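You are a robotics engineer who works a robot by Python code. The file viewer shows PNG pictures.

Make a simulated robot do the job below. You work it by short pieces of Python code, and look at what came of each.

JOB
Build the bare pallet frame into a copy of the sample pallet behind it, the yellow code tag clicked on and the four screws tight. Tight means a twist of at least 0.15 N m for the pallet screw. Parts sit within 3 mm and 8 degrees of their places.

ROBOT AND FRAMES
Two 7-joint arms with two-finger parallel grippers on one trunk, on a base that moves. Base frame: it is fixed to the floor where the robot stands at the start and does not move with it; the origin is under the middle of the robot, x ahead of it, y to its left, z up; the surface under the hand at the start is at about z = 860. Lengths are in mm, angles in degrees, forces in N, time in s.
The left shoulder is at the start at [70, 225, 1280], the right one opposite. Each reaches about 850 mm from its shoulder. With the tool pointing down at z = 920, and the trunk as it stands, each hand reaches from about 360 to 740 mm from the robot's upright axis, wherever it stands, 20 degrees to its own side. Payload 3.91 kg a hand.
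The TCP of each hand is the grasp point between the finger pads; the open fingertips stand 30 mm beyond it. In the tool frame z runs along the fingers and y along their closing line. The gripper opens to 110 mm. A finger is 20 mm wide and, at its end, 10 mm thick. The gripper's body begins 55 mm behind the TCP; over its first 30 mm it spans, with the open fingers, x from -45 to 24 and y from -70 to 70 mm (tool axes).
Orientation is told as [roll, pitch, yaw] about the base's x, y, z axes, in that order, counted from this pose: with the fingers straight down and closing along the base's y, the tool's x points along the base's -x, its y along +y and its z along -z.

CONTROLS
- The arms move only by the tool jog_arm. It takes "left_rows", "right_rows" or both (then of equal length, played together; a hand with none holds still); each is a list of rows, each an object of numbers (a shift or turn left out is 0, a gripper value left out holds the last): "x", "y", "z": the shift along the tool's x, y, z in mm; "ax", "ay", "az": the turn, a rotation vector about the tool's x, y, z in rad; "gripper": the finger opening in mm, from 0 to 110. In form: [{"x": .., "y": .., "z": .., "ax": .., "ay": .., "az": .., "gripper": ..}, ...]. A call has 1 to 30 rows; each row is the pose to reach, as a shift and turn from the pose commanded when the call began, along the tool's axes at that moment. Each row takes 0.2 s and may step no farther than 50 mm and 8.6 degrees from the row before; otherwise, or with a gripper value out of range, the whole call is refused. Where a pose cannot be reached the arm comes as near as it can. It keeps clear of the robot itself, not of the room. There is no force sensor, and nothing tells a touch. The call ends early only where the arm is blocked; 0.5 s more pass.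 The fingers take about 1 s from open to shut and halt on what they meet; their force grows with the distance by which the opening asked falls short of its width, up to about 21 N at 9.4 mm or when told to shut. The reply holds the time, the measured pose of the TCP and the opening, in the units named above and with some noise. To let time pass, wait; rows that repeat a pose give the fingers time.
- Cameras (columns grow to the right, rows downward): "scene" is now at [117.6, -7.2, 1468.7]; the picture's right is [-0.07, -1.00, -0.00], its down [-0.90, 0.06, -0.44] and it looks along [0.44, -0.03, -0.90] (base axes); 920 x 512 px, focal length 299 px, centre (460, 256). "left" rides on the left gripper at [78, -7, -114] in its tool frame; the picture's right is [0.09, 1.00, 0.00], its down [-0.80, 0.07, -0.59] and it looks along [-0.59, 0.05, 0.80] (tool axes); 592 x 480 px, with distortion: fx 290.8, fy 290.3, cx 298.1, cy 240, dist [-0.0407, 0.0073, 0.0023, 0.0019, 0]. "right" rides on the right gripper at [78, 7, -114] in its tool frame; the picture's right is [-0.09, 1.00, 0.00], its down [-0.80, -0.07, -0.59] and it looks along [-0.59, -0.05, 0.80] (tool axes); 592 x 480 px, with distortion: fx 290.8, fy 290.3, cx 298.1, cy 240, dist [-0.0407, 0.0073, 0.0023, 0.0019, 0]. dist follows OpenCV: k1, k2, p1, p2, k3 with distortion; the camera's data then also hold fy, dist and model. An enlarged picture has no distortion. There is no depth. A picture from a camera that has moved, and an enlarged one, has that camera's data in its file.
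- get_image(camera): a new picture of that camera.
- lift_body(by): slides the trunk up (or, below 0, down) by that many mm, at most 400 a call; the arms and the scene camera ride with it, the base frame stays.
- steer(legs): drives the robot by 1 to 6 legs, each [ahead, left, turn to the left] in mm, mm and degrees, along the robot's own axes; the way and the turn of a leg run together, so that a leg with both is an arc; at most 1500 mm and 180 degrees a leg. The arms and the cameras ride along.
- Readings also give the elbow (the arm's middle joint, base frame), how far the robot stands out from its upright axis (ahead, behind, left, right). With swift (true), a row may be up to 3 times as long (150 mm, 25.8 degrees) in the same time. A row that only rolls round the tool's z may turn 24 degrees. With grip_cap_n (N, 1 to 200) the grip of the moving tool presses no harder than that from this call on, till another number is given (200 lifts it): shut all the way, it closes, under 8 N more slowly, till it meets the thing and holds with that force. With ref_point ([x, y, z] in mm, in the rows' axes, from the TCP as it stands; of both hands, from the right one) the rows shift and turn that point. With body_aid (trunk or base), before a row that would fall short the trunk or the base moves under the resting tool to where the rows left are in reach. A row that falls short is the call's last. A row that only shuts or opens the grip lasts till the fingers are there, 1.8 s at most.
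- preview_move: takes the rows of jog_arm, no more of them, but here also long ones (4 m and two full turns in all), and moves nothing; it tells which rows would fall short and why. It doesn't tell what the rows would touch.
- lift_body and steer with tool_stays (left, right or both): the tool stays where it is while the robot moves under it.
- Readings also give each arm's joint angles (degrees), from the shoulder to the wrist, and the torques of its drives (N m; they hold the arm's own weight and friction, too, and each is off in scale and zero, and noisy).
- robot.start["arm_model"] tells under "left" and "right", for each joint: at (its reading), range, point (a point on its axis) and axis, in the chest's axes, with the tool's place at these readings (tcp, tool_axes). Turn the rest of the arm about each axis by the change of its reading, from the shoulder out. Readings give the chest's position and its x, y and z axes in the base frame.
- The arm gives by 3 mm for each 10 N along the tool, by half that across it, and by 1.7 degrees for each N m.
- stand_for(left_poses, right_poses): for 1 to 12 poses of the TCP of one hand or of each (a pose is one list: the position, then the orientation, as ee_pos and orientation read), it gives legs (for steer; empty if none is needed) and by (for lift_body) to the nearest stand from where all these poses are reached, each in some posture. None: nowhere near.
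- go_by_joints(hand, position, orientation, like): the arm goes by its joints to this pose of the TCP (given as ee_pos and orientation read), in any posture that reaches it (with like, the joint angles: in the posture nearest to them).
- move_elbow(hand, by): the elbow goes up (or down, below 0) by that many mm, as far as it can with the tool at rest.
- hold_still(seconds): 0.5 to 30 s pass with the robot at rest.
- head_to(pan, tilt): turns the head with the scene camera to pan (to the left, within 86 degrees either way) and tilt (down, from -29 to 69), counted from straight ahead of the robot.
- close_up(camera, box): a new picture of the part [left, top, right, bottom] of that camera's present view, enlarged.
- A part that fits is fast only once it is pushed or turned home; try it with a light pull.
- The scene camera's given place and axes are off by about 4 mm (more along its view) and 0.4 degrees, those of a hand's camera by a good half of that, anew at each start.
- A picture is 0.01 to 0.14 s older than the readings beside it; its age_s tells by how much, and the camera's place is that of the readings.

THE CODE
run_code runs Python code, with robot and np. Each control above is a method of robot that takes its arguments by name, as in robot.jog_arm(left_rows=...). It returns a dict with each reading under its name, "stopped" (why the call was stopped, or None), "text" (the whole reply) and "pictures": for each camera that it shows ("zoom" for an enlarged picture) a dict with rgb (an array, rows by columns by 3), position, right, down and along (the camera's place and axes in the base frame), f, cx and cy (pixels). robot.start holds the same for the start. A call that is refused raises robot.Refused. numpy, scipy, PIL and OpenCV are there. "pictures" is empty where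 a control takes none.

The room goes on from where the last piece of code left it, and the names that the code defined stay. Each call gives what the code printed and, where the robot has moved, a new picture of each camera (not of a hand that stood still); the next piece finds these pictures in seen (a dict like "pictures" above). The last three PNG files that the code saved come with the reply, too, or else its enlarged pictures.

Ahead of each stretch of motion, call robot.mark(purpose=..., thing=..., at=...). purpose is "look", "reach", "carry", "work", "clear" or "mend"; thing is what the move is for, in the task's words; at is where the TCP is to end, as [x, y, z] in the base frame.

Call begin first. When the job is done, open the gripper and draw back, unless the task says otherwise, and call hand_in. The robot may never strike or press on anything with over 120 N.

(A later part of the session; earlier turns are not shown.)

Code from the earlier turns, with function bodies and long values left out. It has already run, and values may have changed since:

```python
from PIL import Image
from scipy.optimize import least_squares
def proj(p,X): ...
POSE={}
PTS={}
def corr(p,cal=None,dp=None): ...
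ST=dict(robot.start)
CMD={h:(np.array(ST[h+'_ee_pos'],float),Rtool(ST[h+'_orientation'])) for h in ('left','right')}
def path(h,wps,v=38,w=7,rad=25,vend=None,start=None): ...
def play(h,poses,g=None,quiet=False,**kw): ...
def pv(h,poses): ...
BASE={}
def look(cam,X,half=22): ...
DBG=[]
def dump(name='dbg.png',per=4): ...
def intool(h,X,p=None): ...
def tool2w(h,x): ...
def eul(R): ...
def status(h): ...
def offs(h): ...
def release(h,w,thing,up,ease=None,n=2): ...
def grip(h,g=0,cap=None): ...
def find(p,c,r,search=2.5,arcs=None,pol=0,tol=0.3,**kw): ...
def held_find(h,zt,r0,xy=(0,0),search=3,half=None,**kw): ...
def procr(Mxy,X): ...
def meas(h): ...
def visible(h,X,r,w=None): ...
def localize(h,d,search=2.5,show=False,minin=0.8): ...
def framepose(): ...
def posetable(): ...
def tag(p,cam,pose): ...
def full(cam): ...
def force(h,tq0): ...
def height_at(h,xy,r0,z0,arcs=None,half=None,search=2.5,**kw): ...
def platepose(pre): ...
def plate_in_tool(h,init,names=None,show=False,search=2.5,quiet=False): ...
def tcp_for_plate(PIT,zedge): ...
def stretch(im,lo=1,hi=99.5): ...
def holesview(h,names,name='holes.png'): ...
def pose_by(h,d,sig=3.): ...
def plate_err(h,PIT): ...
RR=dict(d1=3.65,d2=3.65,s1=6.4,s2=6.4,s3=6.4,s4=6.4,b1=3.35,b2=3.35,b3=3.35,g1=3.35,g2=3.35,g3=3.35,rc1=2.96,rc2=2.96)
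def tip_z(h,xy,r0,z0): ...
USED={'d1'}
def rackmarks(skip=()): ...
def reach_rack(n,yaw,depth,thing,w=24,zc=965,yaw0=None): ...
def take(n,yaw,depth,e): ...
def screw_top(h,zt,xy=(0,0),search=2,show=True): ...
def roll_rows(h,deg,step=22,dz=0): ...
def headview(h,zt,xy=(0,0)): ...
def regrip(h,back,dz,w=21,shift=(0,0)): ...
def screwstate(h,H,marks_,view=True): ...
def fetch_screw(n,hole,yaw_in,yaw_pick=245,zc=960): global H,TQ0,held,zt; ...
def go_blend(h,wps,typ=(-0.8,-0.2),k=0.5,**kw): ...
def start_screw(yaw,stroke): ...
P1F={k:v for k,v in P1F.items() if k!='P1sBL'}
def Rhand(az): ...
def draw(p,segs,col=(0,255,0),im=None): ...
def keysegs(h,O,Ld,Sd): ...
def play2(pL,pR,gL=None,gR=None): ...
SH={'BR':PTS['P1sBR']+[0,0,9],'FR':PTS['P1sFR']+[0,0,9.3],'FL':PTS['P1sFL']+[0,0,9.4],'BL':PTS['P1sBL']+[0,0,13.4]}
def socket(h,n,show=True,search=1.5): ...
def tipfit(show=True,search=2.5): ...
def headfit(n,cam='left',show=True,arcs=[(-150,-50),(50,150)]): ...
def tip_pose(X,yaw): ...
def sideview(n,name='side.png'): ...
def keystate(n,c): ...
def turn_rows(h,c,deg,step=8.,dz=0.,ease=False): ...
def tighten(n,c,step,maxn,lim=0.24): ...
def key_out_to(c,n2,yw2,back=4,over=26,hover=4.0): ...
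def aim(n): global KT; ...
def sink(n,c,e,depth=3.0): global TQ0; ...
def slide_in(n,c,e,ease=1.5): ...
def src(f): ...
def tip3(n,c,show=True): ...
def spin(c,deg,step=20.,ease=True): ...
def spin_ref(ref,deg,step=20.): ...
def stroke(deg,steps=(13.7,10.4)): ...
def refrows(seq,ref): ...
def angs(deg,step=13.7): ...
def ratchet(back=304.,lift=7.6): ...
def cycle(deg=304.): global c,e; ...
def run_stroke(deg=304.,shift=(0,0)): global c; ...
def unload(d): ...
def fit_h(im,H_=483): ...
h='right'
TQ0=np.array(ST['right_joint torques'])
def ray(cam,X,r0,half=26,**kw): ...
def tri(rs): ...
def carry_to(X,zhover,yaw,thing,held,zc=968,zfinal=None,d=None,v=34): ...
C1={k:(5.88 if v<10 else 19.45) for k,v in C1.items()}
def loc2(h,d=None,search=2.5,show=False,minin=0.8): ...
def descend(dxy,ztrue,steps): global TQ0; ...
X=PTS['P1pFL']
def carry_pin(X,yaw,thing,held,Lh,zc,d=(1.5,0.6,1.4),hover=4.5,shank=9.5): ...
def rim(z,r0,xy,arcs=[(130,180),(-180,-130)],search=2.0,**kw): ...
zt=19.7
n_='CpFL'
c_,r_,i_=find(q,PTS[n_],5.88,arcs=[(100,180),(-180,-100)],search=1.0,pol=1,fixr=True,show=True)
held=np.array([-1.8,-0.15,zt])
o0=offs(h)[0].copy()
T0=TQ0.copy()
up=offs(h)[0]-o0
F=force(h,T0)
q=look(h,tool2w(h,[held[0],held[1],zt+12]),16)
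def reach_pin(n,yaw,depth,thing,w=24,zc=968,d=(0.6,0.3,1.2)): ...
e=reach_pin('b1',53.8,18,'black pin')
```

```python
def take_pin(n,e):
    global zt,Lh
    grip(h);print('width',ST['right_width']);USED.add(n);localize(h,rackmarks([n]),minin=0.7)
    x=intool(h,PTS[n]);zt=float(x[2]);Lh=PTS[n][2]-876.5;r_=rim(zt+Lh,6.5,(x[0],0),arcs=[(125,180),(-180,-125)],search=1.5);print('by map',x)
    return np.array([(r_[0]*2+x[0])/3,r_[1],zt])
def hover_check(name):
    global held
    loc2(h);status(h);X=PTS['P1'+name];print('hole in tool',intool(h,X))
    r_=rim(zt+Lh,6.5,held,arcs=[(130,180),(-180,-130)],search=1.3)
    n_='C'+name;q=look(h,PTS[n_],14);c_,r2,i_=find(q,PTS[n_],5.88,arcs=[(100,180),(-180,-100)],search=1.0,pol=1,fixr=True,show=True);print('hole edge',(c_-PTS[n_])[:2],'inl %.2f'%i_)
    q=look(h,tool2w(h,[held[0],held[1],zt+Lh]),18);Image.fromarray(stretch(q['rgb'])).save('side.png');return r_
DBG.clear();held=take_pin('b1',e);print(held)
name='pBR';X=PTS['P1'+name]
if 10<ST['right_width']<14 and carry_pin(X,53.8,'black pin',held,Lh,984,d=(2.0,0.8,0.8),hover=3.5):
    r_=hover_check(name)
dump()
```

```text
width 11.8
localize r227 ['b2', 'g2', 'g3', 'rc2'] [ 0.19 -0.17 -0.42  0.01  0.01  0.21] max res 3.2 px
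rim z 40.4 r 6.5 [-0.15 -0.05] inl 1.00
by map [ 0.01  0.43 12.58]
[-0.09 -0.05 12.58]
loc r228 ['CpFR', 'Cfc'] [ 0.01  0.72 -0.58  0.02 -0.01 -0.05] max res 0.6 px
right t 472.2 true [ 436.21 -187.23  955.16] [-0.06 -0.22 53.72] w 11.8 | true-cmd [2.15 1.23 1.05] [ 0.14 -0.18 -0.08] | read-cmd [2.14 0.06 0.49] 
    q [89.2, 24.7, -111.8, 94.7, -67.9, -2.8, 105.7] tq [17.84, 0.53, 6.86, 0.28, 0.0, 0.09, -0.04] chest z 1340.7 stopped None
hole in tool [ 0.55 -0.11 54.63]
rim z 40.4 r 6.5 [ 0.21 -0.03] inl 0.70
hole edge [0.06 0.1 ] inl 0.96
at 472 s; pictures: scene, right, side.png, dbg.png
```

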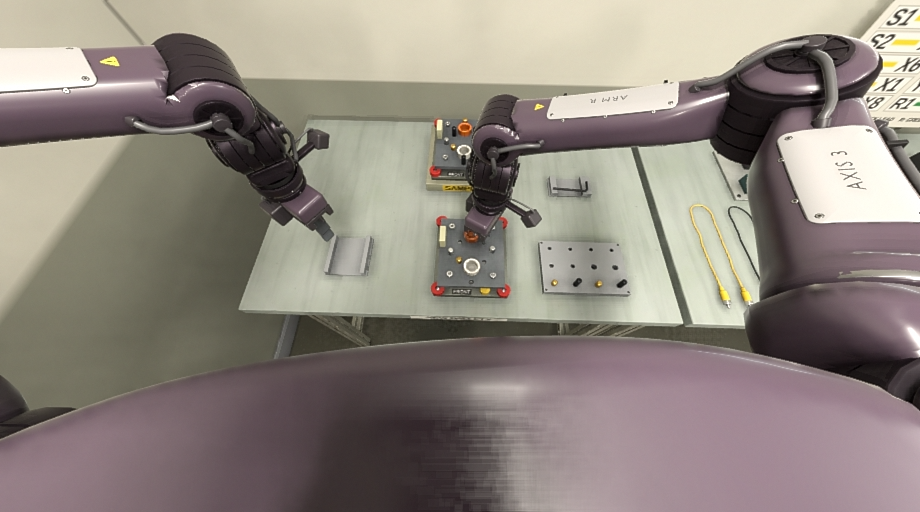

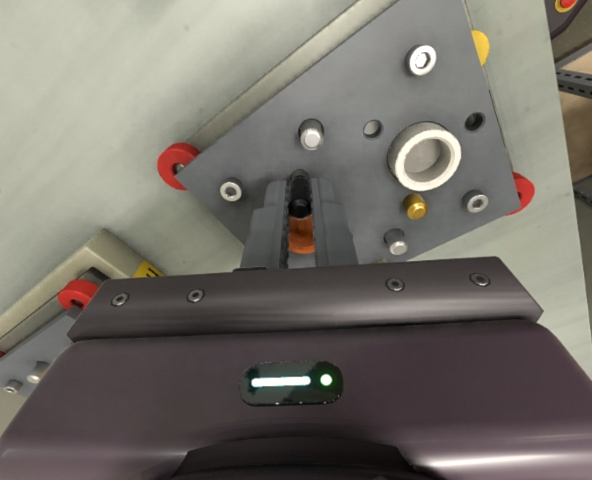

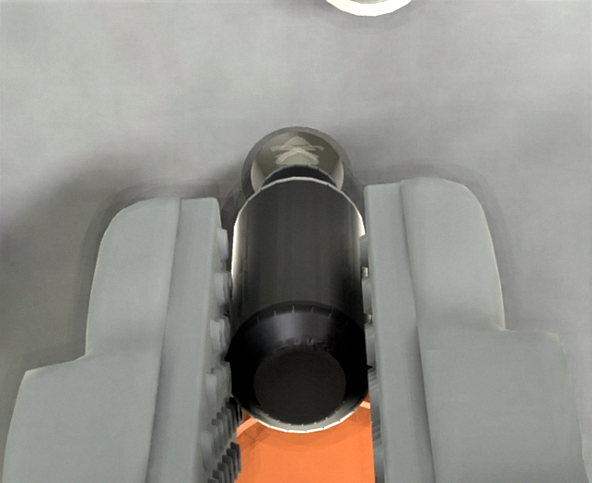

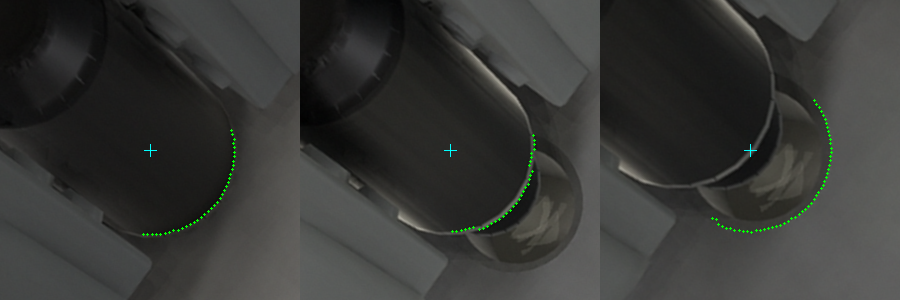

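```python
def seat_pin(name,r_):
    X=PTS['P1'+name];xy=(held[:2]+r_[:2])/2;e=(X-tool2w(h,[xy[0],xy[1],zt+Lh+8]));print('trim',e)
    zs=901.5+zt+Lh;o0=offs(h)[0].copy();descend(e,zs-2.2,6);C1.pop('C'+name);P1F.pop('P1'+name,None);loc2(h)
    print('F',force(h,TQ0),'held up',offs(h)[0]-o0,'hole in tool',intool(h,X+[0,0,1]),'shoulder was at %.1f'%(zt+Lh));status(h)
    z=float(intool(h,X+[0,0,1])[2]);rim(z,6.5,xy,search=1.5)
    q=look(h,tool2w(h,[xy[0],xy[1],zt+Lh-4]),18);Image.fromarray(stretch(q['rgb'])).save('side.png')
DBG.clear();seat_pin(name,r_)
```

```text
trim [-0.21 -0.43 -6.22]
loc r229 ['CpFR', 'Cfc'] [-0.42  0.78 -0.5   0.02  0.01 -0.04] max res 0.6 px
F [2.36 1.32 5.73] held up [-0.23  0.35  1.7 ] hole in tool [ 0.23 -0.38 39.89] shoulder was at 40.4
right t 473.6 true [ 435.78 -187.3   941.41] [-0.15 -0.29 53.71] w 11.8 | true-cmd [1.93 1.58 2.75] [ 0.15 -0.3  -0.09] | read-cmd [2.75 0.38 3.24] 
    q [88.2, 24.2, -113.3, 93.7, -65.7, -3.6, 105.3] tq [14.46, 0.99, 4.71, 0.92, -0.61, 0.26, -0.05] chest z 1341.6 stopped None
rim z 39.9 r 6.5 [ 0.15 -0.03] inl 0.88
at 474 s; pictures: scene, right, side.png
```

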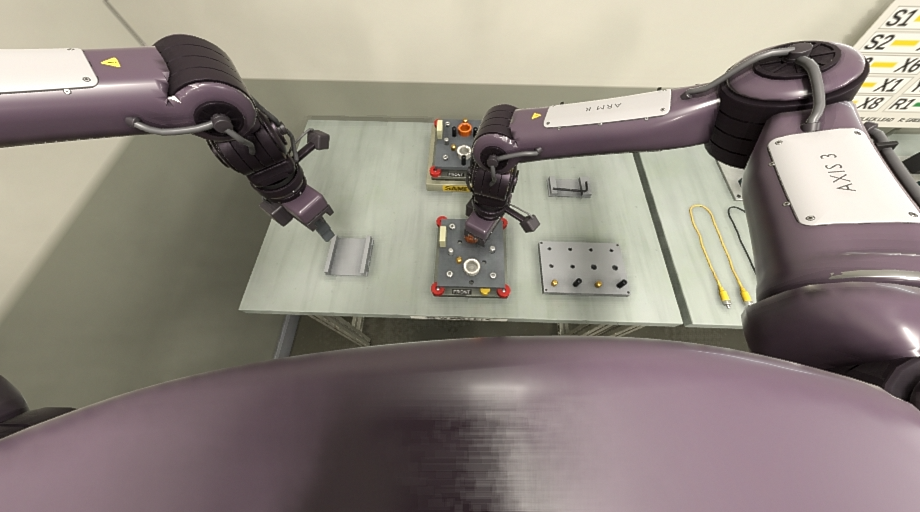

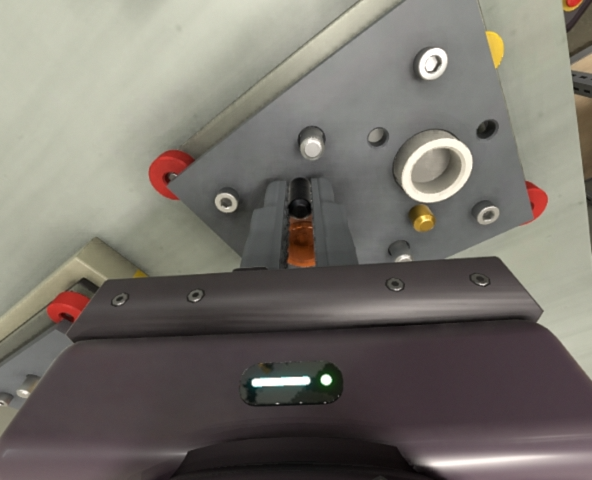

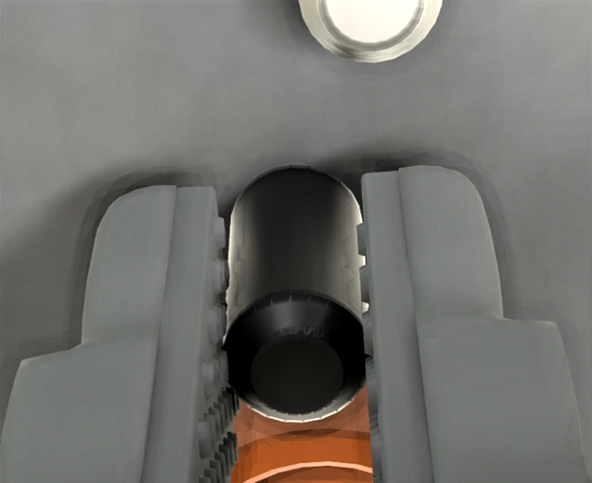

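```python
release(h,24,'black pin',up=38,ease=1.5)
def reach_pin(n,yaw,depth,thing,w=24,zc=968,zr=955,d=(0.6,0.3,1.2)):
    X=PTS[n];zg=X[2]-depth+30;pc_,Rc_=CMD[h];d=np.array(d)
    robot.mark(purpose='reach',thing=thing,at=[float(X[0]),float(X[1]),float(zg)])
    ps=path(h,[(pc_[0],pc_[1],zc,Rc_),(X[0]-d[0],X[1]-d[1],max(zr,zc-12),yaw),(X[0]-d[0],X[1]-d[1],zg-d[2]+0.3,yaw)],v=34,w=8,rad=16)
    t=pv(h,ps)
    if 'every row' not in t:print(t);return None
    play(h,ps,g={3:w} if abs(ST['right_width']-w)>3 else None,quiet=True)
    localize(h,rackmarks([n]),minin=0.7);status(h);e=intool(h,X);print(n,'in tool',e)
    Lh=X[2]-876.5;rim(e[2]+Lh,6.5,e,arcs=[(110,180),(-180,-110)]);return e
DBG.clear();e=reach_pin('g2',113.8,11,'gold pin',zc=979);dump()
```

```text
localize r231 ['b2', 'rc1'] [ 0.25 -0.96  1.05  0.05 -0.07  0.28] max res 1.4 px
right t 478.1 true [ 329.04 -337.96  910.05] [ -0.1   -0.3  113.93] w 23.8 | true-cmd [0.05 1.11 1.65] [0.31 0.03 0.13] | read-cmd [0.72 1.38 0.01] 
    q [87.4, 56.5, -123.2, 116.7, -57.9, -16.5, 32.0] tq [11.54, 0.36, 5.51, 1.93, -0.14, 0.02, 0.04] chest z 1340.4 stopped None
g2 in tool [ 1.07 -0.14 19.75]
rim z 33.5 r 6.5 [ 0.68 -0.19] inl 0.98
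at 478 s; pictures: scene, right, dbg.png
```

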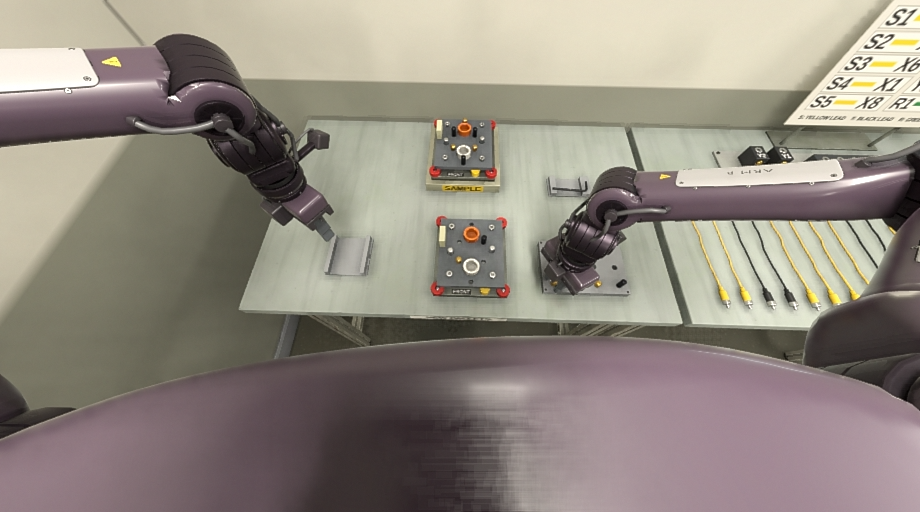

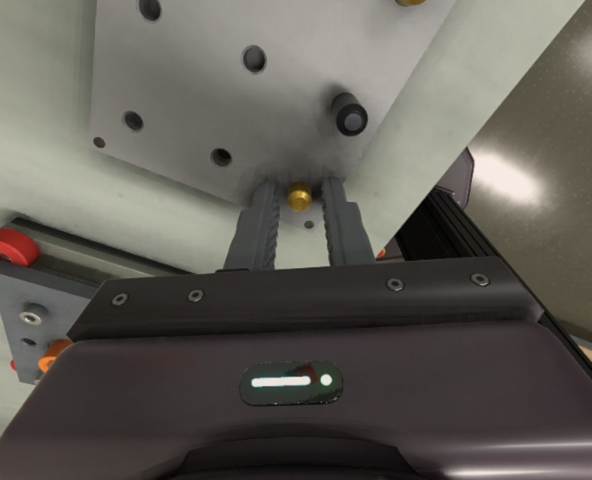

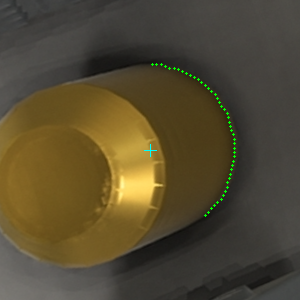

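```python
def hover_check(name,search=2.0):
    global XH
    loc2(h,{k:v for k,v in C1.items() if k!='C'+name});status(h);X=PTS['P1'+name];print('hole in tool by map',intool(h,X))
    r_=rim(zt+Lh,6.5,held,arcs=[(130,180),(-180,-130)],search=1.3)
    n_='C'+name;q=look(h,PTS[n_],14);c_,r2,i_=find(q,PTS[n_],5.88,arcs=[(105,180),(-180,-105)],search=search,pol=1,fixr=True,show=True);print('hole edge',(c_-PTS[n_])[:2],'inl %.2f'%i_,'in tool',intool(h,c_))
    XH=c_.copy() if i_>0.7 else PTS[n_].copy()
    q=look(h,tool2w(h,[held[0],held[1],zt+Lh]),18);Image.fromarray(stretch(q['rgb'])).save('side.png');return r_
def seat_pin(name,r_):
    X=PTS['P1'+name];xy=(held[:2]+r_[:2])/2;e=(XH-tool2w(h,[xy[0],xy[1],zt+Lh+8]));print('trim',e)
    zs=901.5+zt+Lh;o0=offs(h)[0].copy();descend(e,zs-2.2,6);C1.pop('C'+name);P1F.pop('P1'+name,None);loc2(h)
    print('F',force(h,TQ0),'held up',offs(h)[0]-o0,'hole in tool',intool(h,X+[0,0,1]),'shoulder was at %.1f'%(zt+Lh));status(h)
    z=float(intool(h,X+[0,0,1])[2]);rim(z,6.5,xy,search=1.5)
    q=look(h,tool2w(h,[xy[0],xy[1],zt+Lh-4]),18);Image.fromarray(stretch(q['rgb'])).save('side.png')
DBG.clear();held=take_pin('g2',e);print(held)
name='pFR';X=PTS['P1'+name]
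if 10<ST['right_width']<14 and carry_pin(X,113.8,'gold pin',held,Lh,972,d=(1.5,1.4,1.0),hover=3.5):
    r_=hover_check(name)
dump()
```

```text
width 11.8
localize r232 ['b2', 'rc1'] [ 0.22 -0.94  1.05  0.05 -0.07  0.28] max res 1.4 px
rim z 33.5 r 6.5 [0.68 0.18] inl 0.95
by map [ 1.02 -0.07 19.7 ]
[ 0.8   0.18 19.7 ]
no landmark
right t 482.5 true [ 384.64 -183.29  947.29] [  0.04  -0.25 113.72] w 11.8 | true-cmd [ 0.84 -0.6   0.3 ] [ 0.21  0.13 -0.08] | read-cmd [ 1.71 -1.91 -0.79] 
    q [89.0, 26.4, -113.6, 104.9, -66.7, -7.0, 53.4] tq [16.5, 1.06, 6.83, 0.74, -0.11, 0.13, -0.05] chest z 1340.1 stopped None
hole in tool by map [-0.56 -1.26 46.77]
rim z 33.5 r 6.5 [0.87 0.1 ] inl 0.67
hole edge [-0.91  1.81] inl 0.65 in tool [-2.59 -1.15 45.78]
at 483 s; pictures: scene, right, side.png, dbg.png
```

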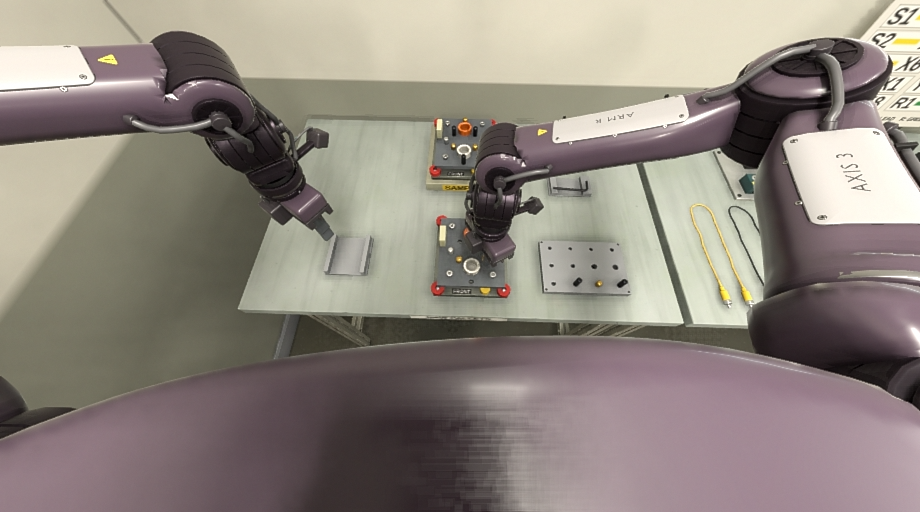

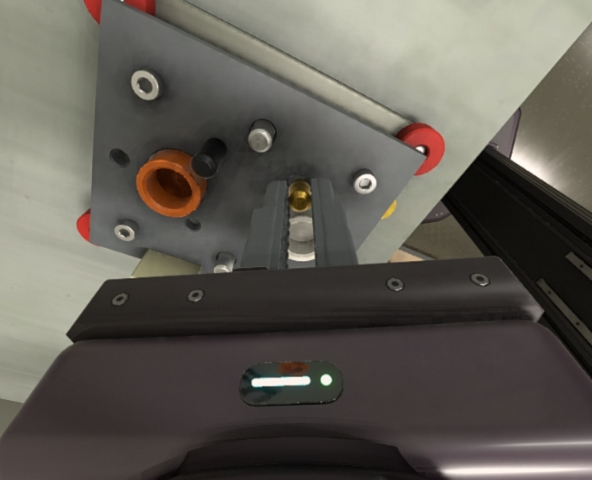

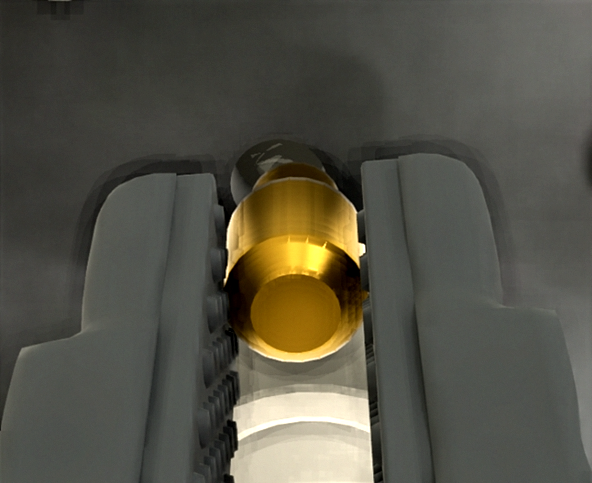

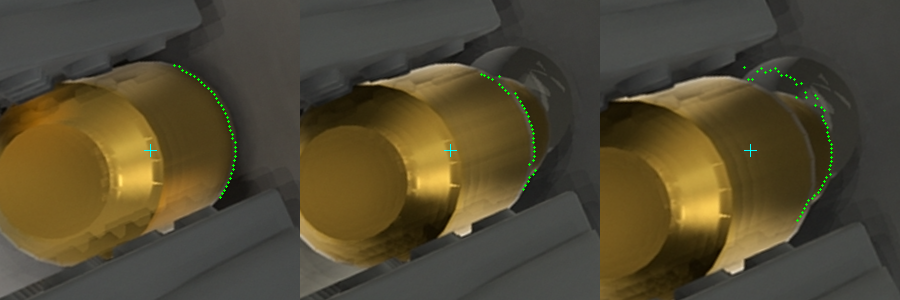

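```python
DBG.clear();n_='CpFR'
q=look(h,PTS[n_],14);c_,r2,i_=find(q,PTS[n_],5.88,arcs=[(105,180),(-180,-105)],search=0.8,pol=1,fixr=True,show=True);print('hole edge',(c_-PTS[n_])[:2],'inl %.2f'%i_,'in tool',intool(h,c_))
for k in('BR','FR','BL'):
    Y=np.r_[PTS['P1'+k][:2] if 'P1'+k in PTS else SH[k][:2],908.7];q=look(h,Y,14);cc_,r2,i_=find(q,Y,6.45,arcs=[(-70,70)],search=1.5,fixr=True,show=True);print(k,Y,(cc_-Y)[:2],i_)
    Y[2]=909.2;cc_,r2,i_=find(q,Y,3.72,search=1.5,show=True);print('  socket',(cc_-Y)[:2],r2,i_)
for k in ('Cbc','CpBL'):
    q=look(h,PTS[k],14);cc_,r2,i_=find(q,PTS[k],5.88,search=1.5,show=True);print(k,(cc_-PTS[k])[:2],r2,i_)
dump()
```

```text
hole edge [ 0.15 -0.55] inl 0.71 in tool [-0.   -1.18 45.77]
BR [ 472.33 -211.08  908.7 ] [ 1.38 -0.56] 1.0
  socket [ 1.44 -0.79] 3.5900553348221917 0.5916666666666667
FR [ 349.06 -197.67  908.7 ] [ 0.75 -0.68] 0.9574468085106383
  socket [ 0.66 -0.69] 3.7744910737798794 0.925
BL [ 482.71 -115.64  908.7 ] [ 1.33 -0.1 ] 1.0
  socket [ 1.24 -0.33] 3.7549982584203727 0.9416666666666667
Cbc [ 1.2  -0.37] 5.762317238077731 0.6833333333333333
CpBL [ 0.82 -0.47] 5.875126871330063 0.7916666666666666
at 483 s; pictures: dbg.png
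```

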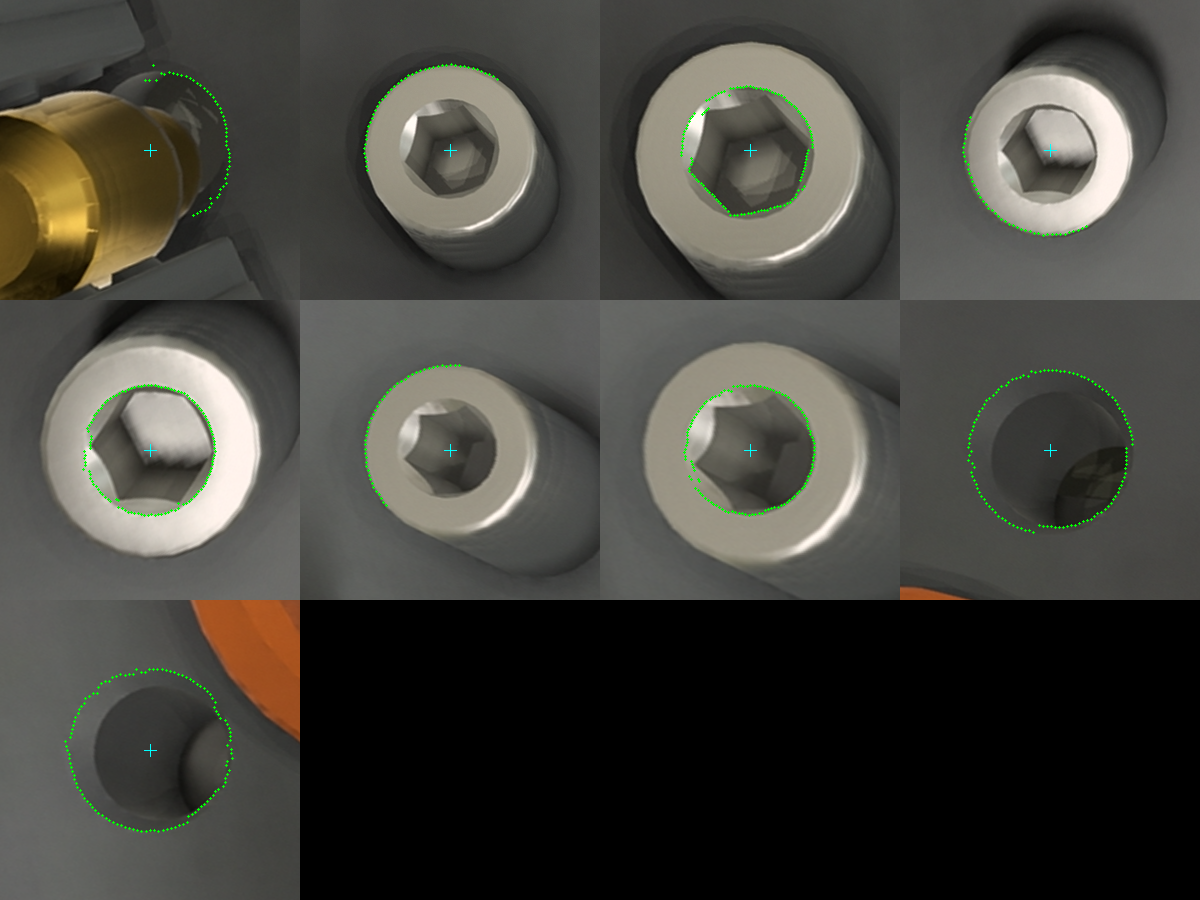

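```python
for k in SH:PTS['H'+k]=np.r_[SH[k][:2]+[0.3,-0.15],908.7]
def loc2(h,d=None,search=2.0,show=False,minin=0.8):
    d=C1 if d is None else d;meas(h);key=BASE[h]['pose'];got=[]
    for n,r0 in d.items():
        if not visible(h,PTS[n],r0+0.3):continue
        q=look(h,PTS[n],r0+9);c,r,i=find(q,PTS[n],r0,search=search,show=show,pol=1)
        if i>minin and abs(r-r0)<0.1+0.008*r0:got.append((q,n,*map(float,proj(corr(q),c)),1.5))
    for k in SH:
        n='H'+k
        if not visible(h,PTS[n],7):continue
        q=look(h,PTS[n],14);c,r,i=find(q,PTS[n],6.45,arcs=[(-75,75)],search=search,fixr=True,pol=-1,show=show)
        if i>0.88:got.append((q,n,*map(float,proj(corr(q),c)),2.0))
    if not got:print('no landmark');return []
    f=lambda x:np.concatenate([(proj(corr(o[0],None,x),PTS[o[1]])-o[2:4])/o[4] for o in got]+[x/np.repeat((1.0,0.12),3)])
    s=least_squares(f,POSE.get(key,np.zeros(6)),loss='soft_l1',f_scale=2.);POSE[key]=s.x
    print('loc',key,[o[1] for o in got],s.x,'max res %.1f px'%(np.abs(s.fun[:-6]).max()*1.7));return got
loc2(h,{k:v for k,v in C1.items() if k!='CpFR'});XH=PTS['CpFR'].copy();print(intool(h,XH))
ht=intool(h,XH)
if np.linalg.norm(ht[:2]-[0.05,-1.45])<0.8:
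    DBG.clear();seat_pin(name,r_)
```

```text
loc r233 ['HBR', 'HFR', 'HBL'] [-0.65  0.63 -0.68  0.01  0.04 -0.04] max res 0.5 px
[ 0.34 -1.64 45.12]
trim [ 1.42  1.18 -3.62]
loc r234 ['HBR', 'HFR', 'HBL'] [-1.11  0.12 -0.38 -0.01  0.07 -0.03] max res 0.5 px
F [-0.91 -3.92  7.94] held up [0.13 0.44 1.12] hole in tool [ 1.11  0.48 32.38] shoulder was at 33.5
right t 484.0 true [ 385.5  -181.    933.91] [  0.    -0.23 113.6 ] w 11.8 | true-cmd [0.29 0.52 0.77] [ 0.21  0.09 -0.2 ] | read-cmd [ 2.59 -0.28 -0.34] 
    q [87.5, 25.5, -114.3, 102.9, -65.6, -7.8, 52.5] tq [14.3, -0.56, 6.1, 0.61, 0.62, -0.07, -0.04] chest z 1340.1 stopped None
rim z 32.4 r 6.5 [1.15 0.2 ] inl 0.85
at 484 s; pictures: scene, right, side.png
```

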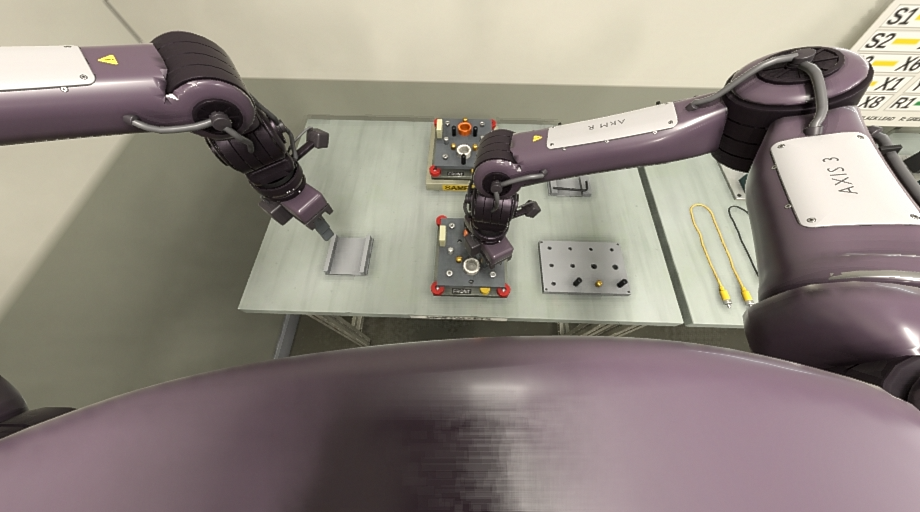

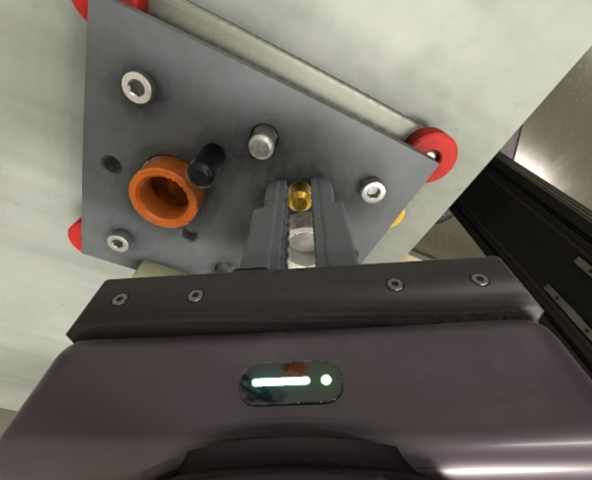

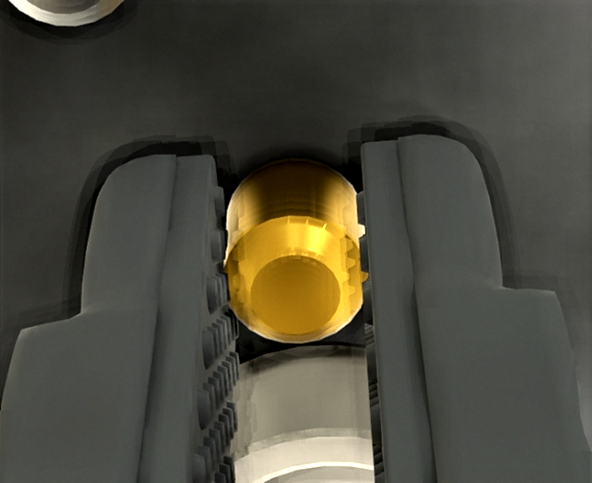

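```python
release(h,24,'gold pin',up=30,ease=1.5)
DBG.clear();e=reach_pin('b2',113.8,18,'black pin',zc=970,d=(0.3,0.8,1.2))
if e is not None and abs(e[1])<1.5 and abs(e[0])<3 and abs(e[2]-12)<2.5:
    held=take_pin('b2',e);print(held)
    name='pBL';X=PTS['P1'+name]
    if 10<ST['right_width']<14 and carry_pin(X,113.8,'black pin',held,Lh,990,d=(0.6,0.6,0.4),hover=3.5):
        r_=hover_check(name,search=0.9)
dump()
```

```text
localize r236 ['g3', 'rc1'] [-0.02 -1.02  0.76  0.03 -0.04  0.23] max res 1.1 px
right t 488.3 true [ 325.41 -388.38  916.41] [ -0.03  -0.32 113.85] w 23.9 | true-cmd [1.33 0.93 0.91] [0.3  0.1  0.05] | read-cmd [ 2.03  0.82 -0.8 ] 
    q [88.3, 66.5, -122.7, 116.8, -58.9, -15.4, 22.4] tq [10.51, 0.49, 5.5, 1.82, -0.08, 0.08, 0.01] chest z 1339.9 stopped None
b2 in tool [-0.23  1.   12.01]
rim z 39.9 r 6.5 [-0.57  1.33] inl 0.94
width 11.9
localize r237 ['g3', 'rc1'] [-0.47 -0.83 -0.08  0.   -0.    0.17] max res 0.8 px
rim z 40.4 r 6.5 [-1.17  0.07] inl 1.00
by map [-0.63  0.38 12.54]
[-0.99  0.07 12.54]
loc r238 ['Cbc', 'Cfc', 'HFL', 'HBL'] [ 0.7  -0.01 -0.89 -0.03  0.01 -0.19] max res 1.7 px
right t 493.0 true [ 442.23 -130.74  954.84] [ -0.02   0.1  113.54] w 11.8 | true-cmd [0.04 1.52 0.29] [-0.09 -0.06 -0.26] | read-cmd [-0.7   0.66  1.25] 
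    q [90.3, 14.2, -112.6, 88.3, -67.4, 0.6, 50.4] tq [18.04, 0.73, 6.89, 0.02, -0.02, 0.03, -0.01] chest z 1337.5 stopped None
hole in tool by map [-0.01 -0.06 54.31]
rim z 40.4 r 6.5 [-0.82  0.1 ] inl 0.76
hole edge [ 0.04 -0.12] inl 0.71 in tool [ 0.12 -0.05 53.31]
at 493 s; pictures: scene, right, side.png, dbg.png
```

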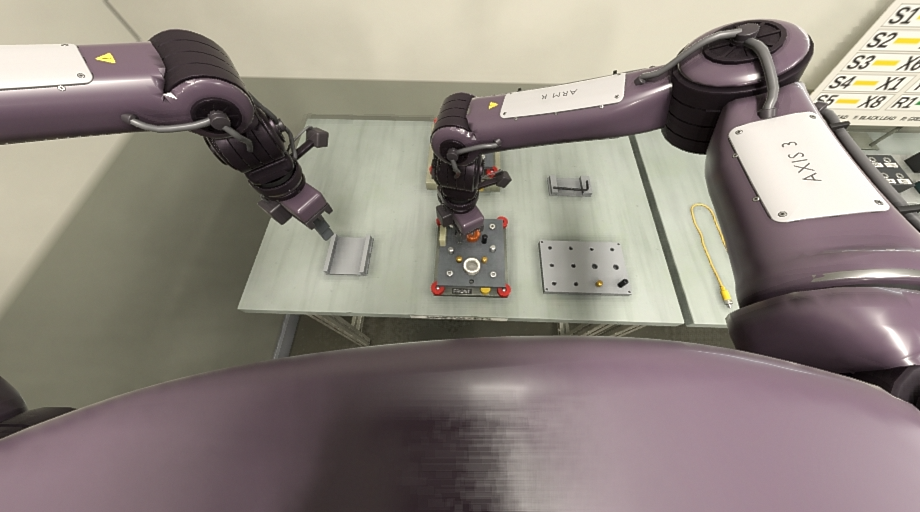

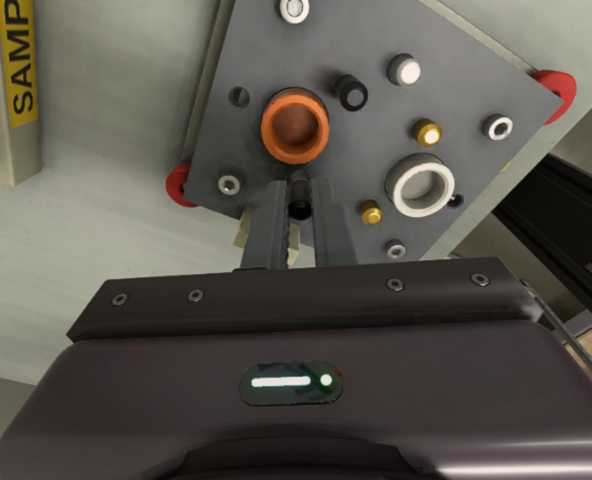

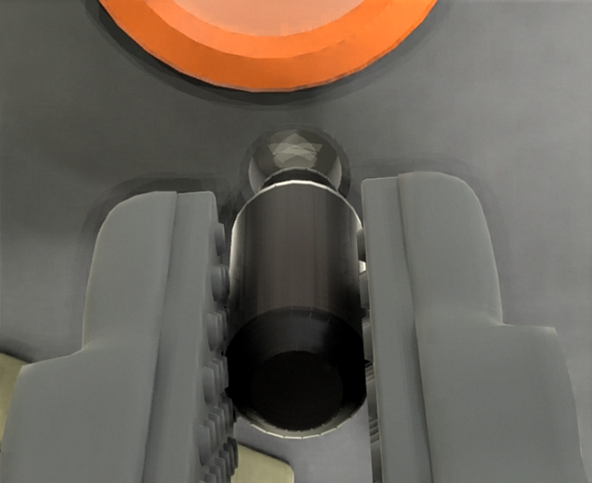

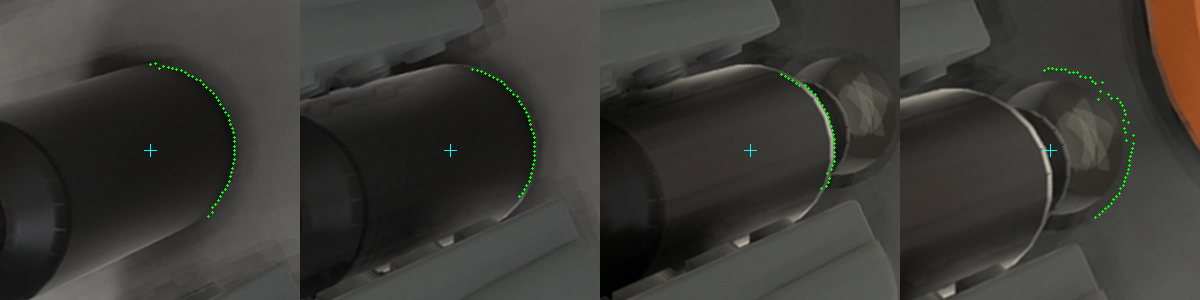

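```python
DBG.clear();seat_pin(name,r_)
```

```text
trim [ 0.53 -0.89 -4.86]
loc r239 ['Cbc', 'HBL'] [ 0.28  0.49 -0.58  0.   -0.01 -0.02] max res 0.9 px
F [-3.31  0.75  2.33] held up [0.25 0.19 1.34] hole in tool [-0.66  0.36 39.57] shoulder was at 40.4
right t 494.5 true [ 443.02 -131.44  941.09] [  0.01  -0.31 113.63] w 11.8 | true-cmd [0.28 1.71 1.63] [ 0.28  0.13 -0.17] | read-cmd [0.47 0.35 0.84] 
    q [88.7, 13.8, -113.4, 86.5, -66.1, 0.1, 49.2] tq [18.59, 1.19, 6.04, -1.41, -0.25, -0.74, -0.01] chest z 1336.7 stopped None
rim z 39.6 r 6.5 [-0.42  0.08] inl 1.00
at 495 s; pictures: scene, right, side.png
```

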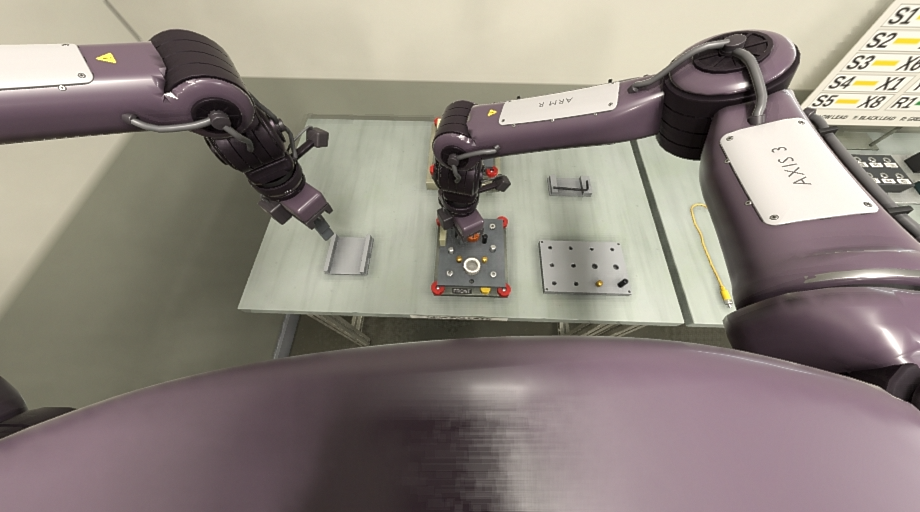

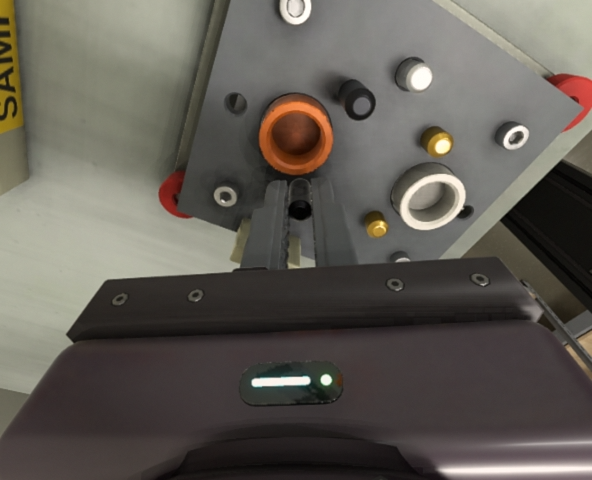

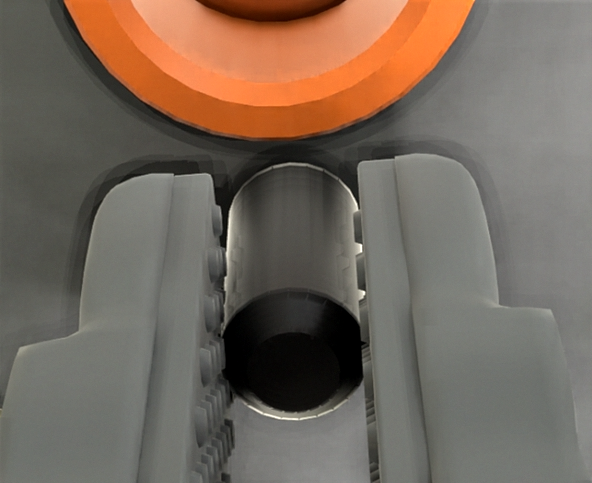

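```python
release(h,24,'black pin',up=38,ease=1.3)
DBG.clear();e=reach_pin('g3',173.8,11,'gold pin',zc=981,d=(0.8,0.8,1.0))
for k in('g1','g2','b1','b2'):
    Y=np.r_[PTS[k][:2],876.5];PTS['E'+k]=Y
    if visible(h,Y,6.5):
        q=look(h,Y,14)
        for r0 in(4.8,5.8):
            cc_,r2,i_=find(q,Y,r0,search=1.5,show=True,pol=1);print(k,(cc_-Y)[:2],'r %.2f inl %.2f'%(r2,i_))
dump()
```

```text
no landmark
right t 498.9 true [ 318.43 -440.72  911.5 ] [  0.07  -0.01 173.51] w 24.1 | true-cmd [ 0.51 -1.38  2.89] [-0.07  0.02 -0.29] | read-cmd [ 1.78 -1.76  2.09] 
    q [87.1, 75.8, -121.6, 114.8, -58.2, -14.6, -48.6] tq [9.94, 1.41, 5.29, 1.96, -0.01, 0.1, 0.02] chest z 1338.8 stopped None
g3 in tool [ 0.04 -2.22 21.19]
rim z 35.0 r 6.5 [ 0.43 -3.42] inl 0.66
g1 [1.02 0.34] r 4.84 inl 1.00
g1 [0.72 1.23] r 5.71 inl 0.63
g2 [1.17 0.37] r 4.83 inl 1.00
g2 [0.58 1.19] r 5.75 inl 0.69
b1 [0.89 0.49] r 4.85 inl 1.00
b1 [0.73 0.91] r 5.90 inl 1.00
b2 [0.94 0.58] r 4.84 inl 1.00
b2 [0.26 1.15] r 5.70 inl 0.62
at 499 s; pictures: scene, right, dbg.png
```

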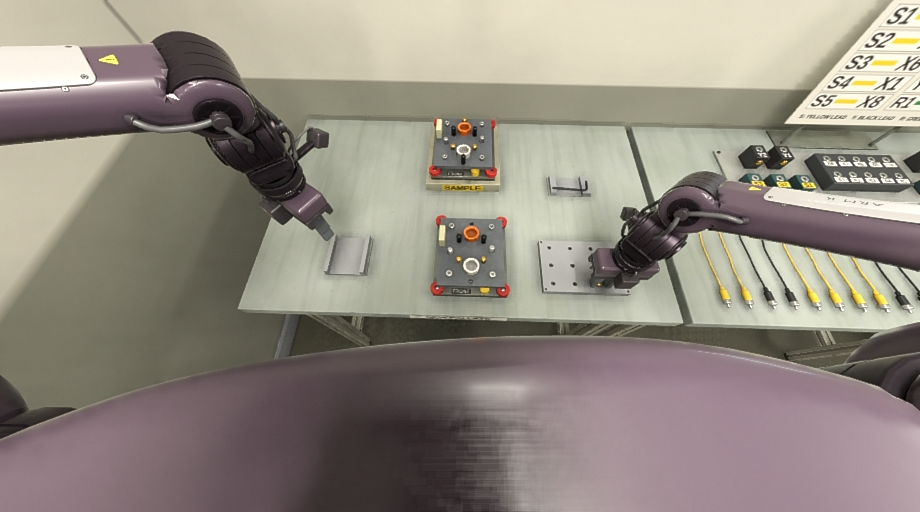

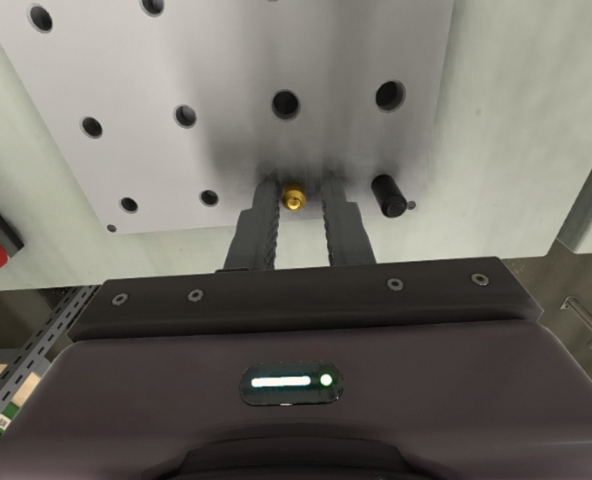

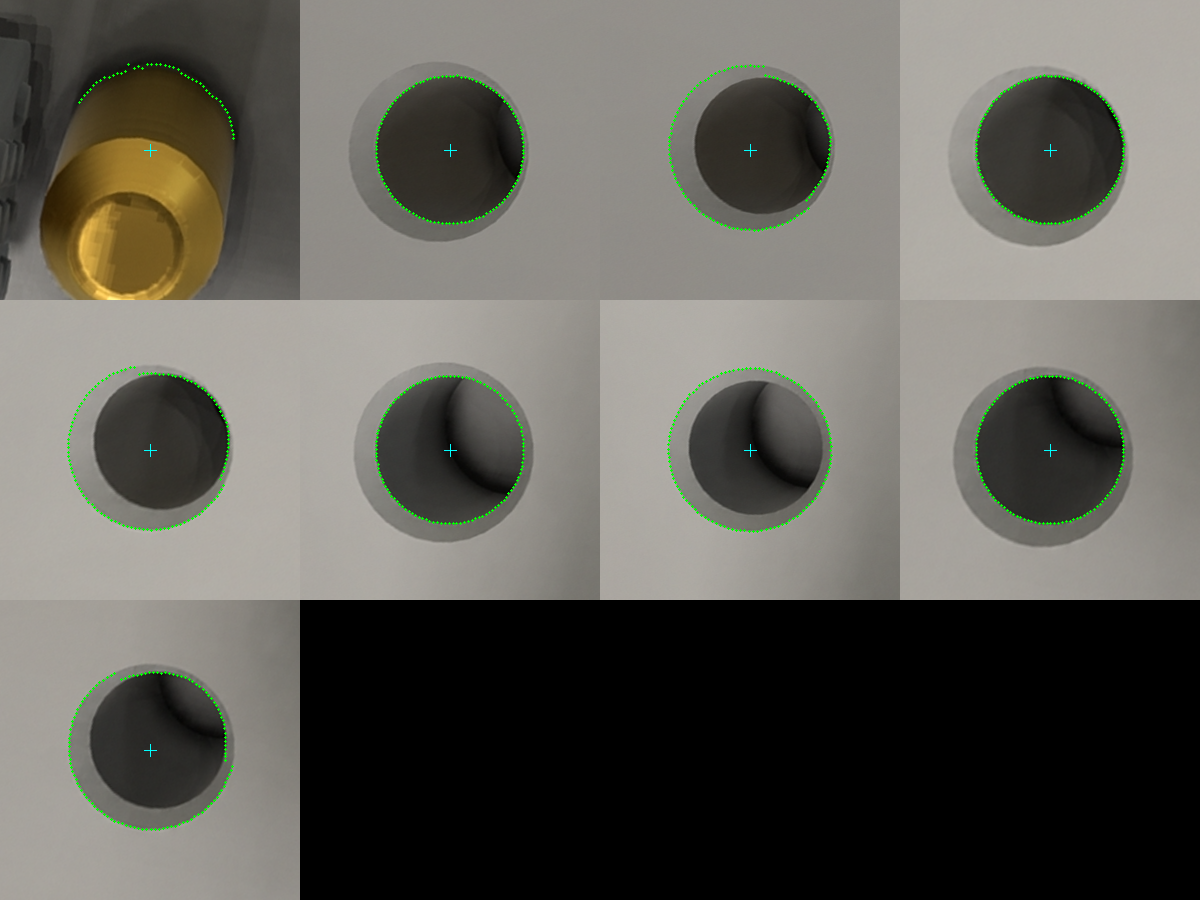

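```python
for k in('g1','g2','b1','b2'):
    PTS['E'+k]=np.r_[PTS[k][:2],875.5];RR['E'+k]=4.85
def centre_on(n,depth):
    localize(h,rackmarks([n]),minin=0.7);e=intool(h,PTS[n]);print('in tool',e)
    if abs(e[1])>1.2 or abs(e[2]-(30-depth))>1.5 or abs(e[0])>2.5:
        pc_,Rc_=CMD[h];d=Rc_@(e-[0,0,30-depth+0.4])*0.85
        play(h,[(pc_+d*0.6,Rc_),(pc_+d,Rc_)],quiet=True);localize(h,rackmarks([n]),minin=0.7);e=intool(h,PTS[n]);print('trimmed',e)
    return e
DBG.clear();e=centre_on('g3',11)
if abs(e[1])<1.5 and abs(e[0])<3 and abs(e[2]-19)<2.0:
    held=take_pin('g3',e);print(held)
    name='bc';X=PTS['P1'+name]
    if 10<ST['right_width']<14 and carry_pin(X,173.8,'gold pin',held,Lh,980,d=(0.3,0.6,0.6),hover=3.5):
        r_=hover_check(name,search=0.9)
dump()
```

```text
localize r241 ['Eg1', 'Eg2', 'Eb1', 'Eb2'] [-0.73 -0.55 -0.65 -0.01  0.01  0.09] max res 1.0 px
in tool [ 0.75 -3.   20.55]
localize r242 ['Eg1', 'Eg2', 'Eb1', 'Eb2'] [-0.44  0.21 -0.23  0.03  0.01  0.08] max res 1.0 px
trimmed [-0.04  1.63 18.49]
at 500 s; pictures: scene, right, 1845_zoom.png, 1846_zoom.png, 1847_zoom.png
```

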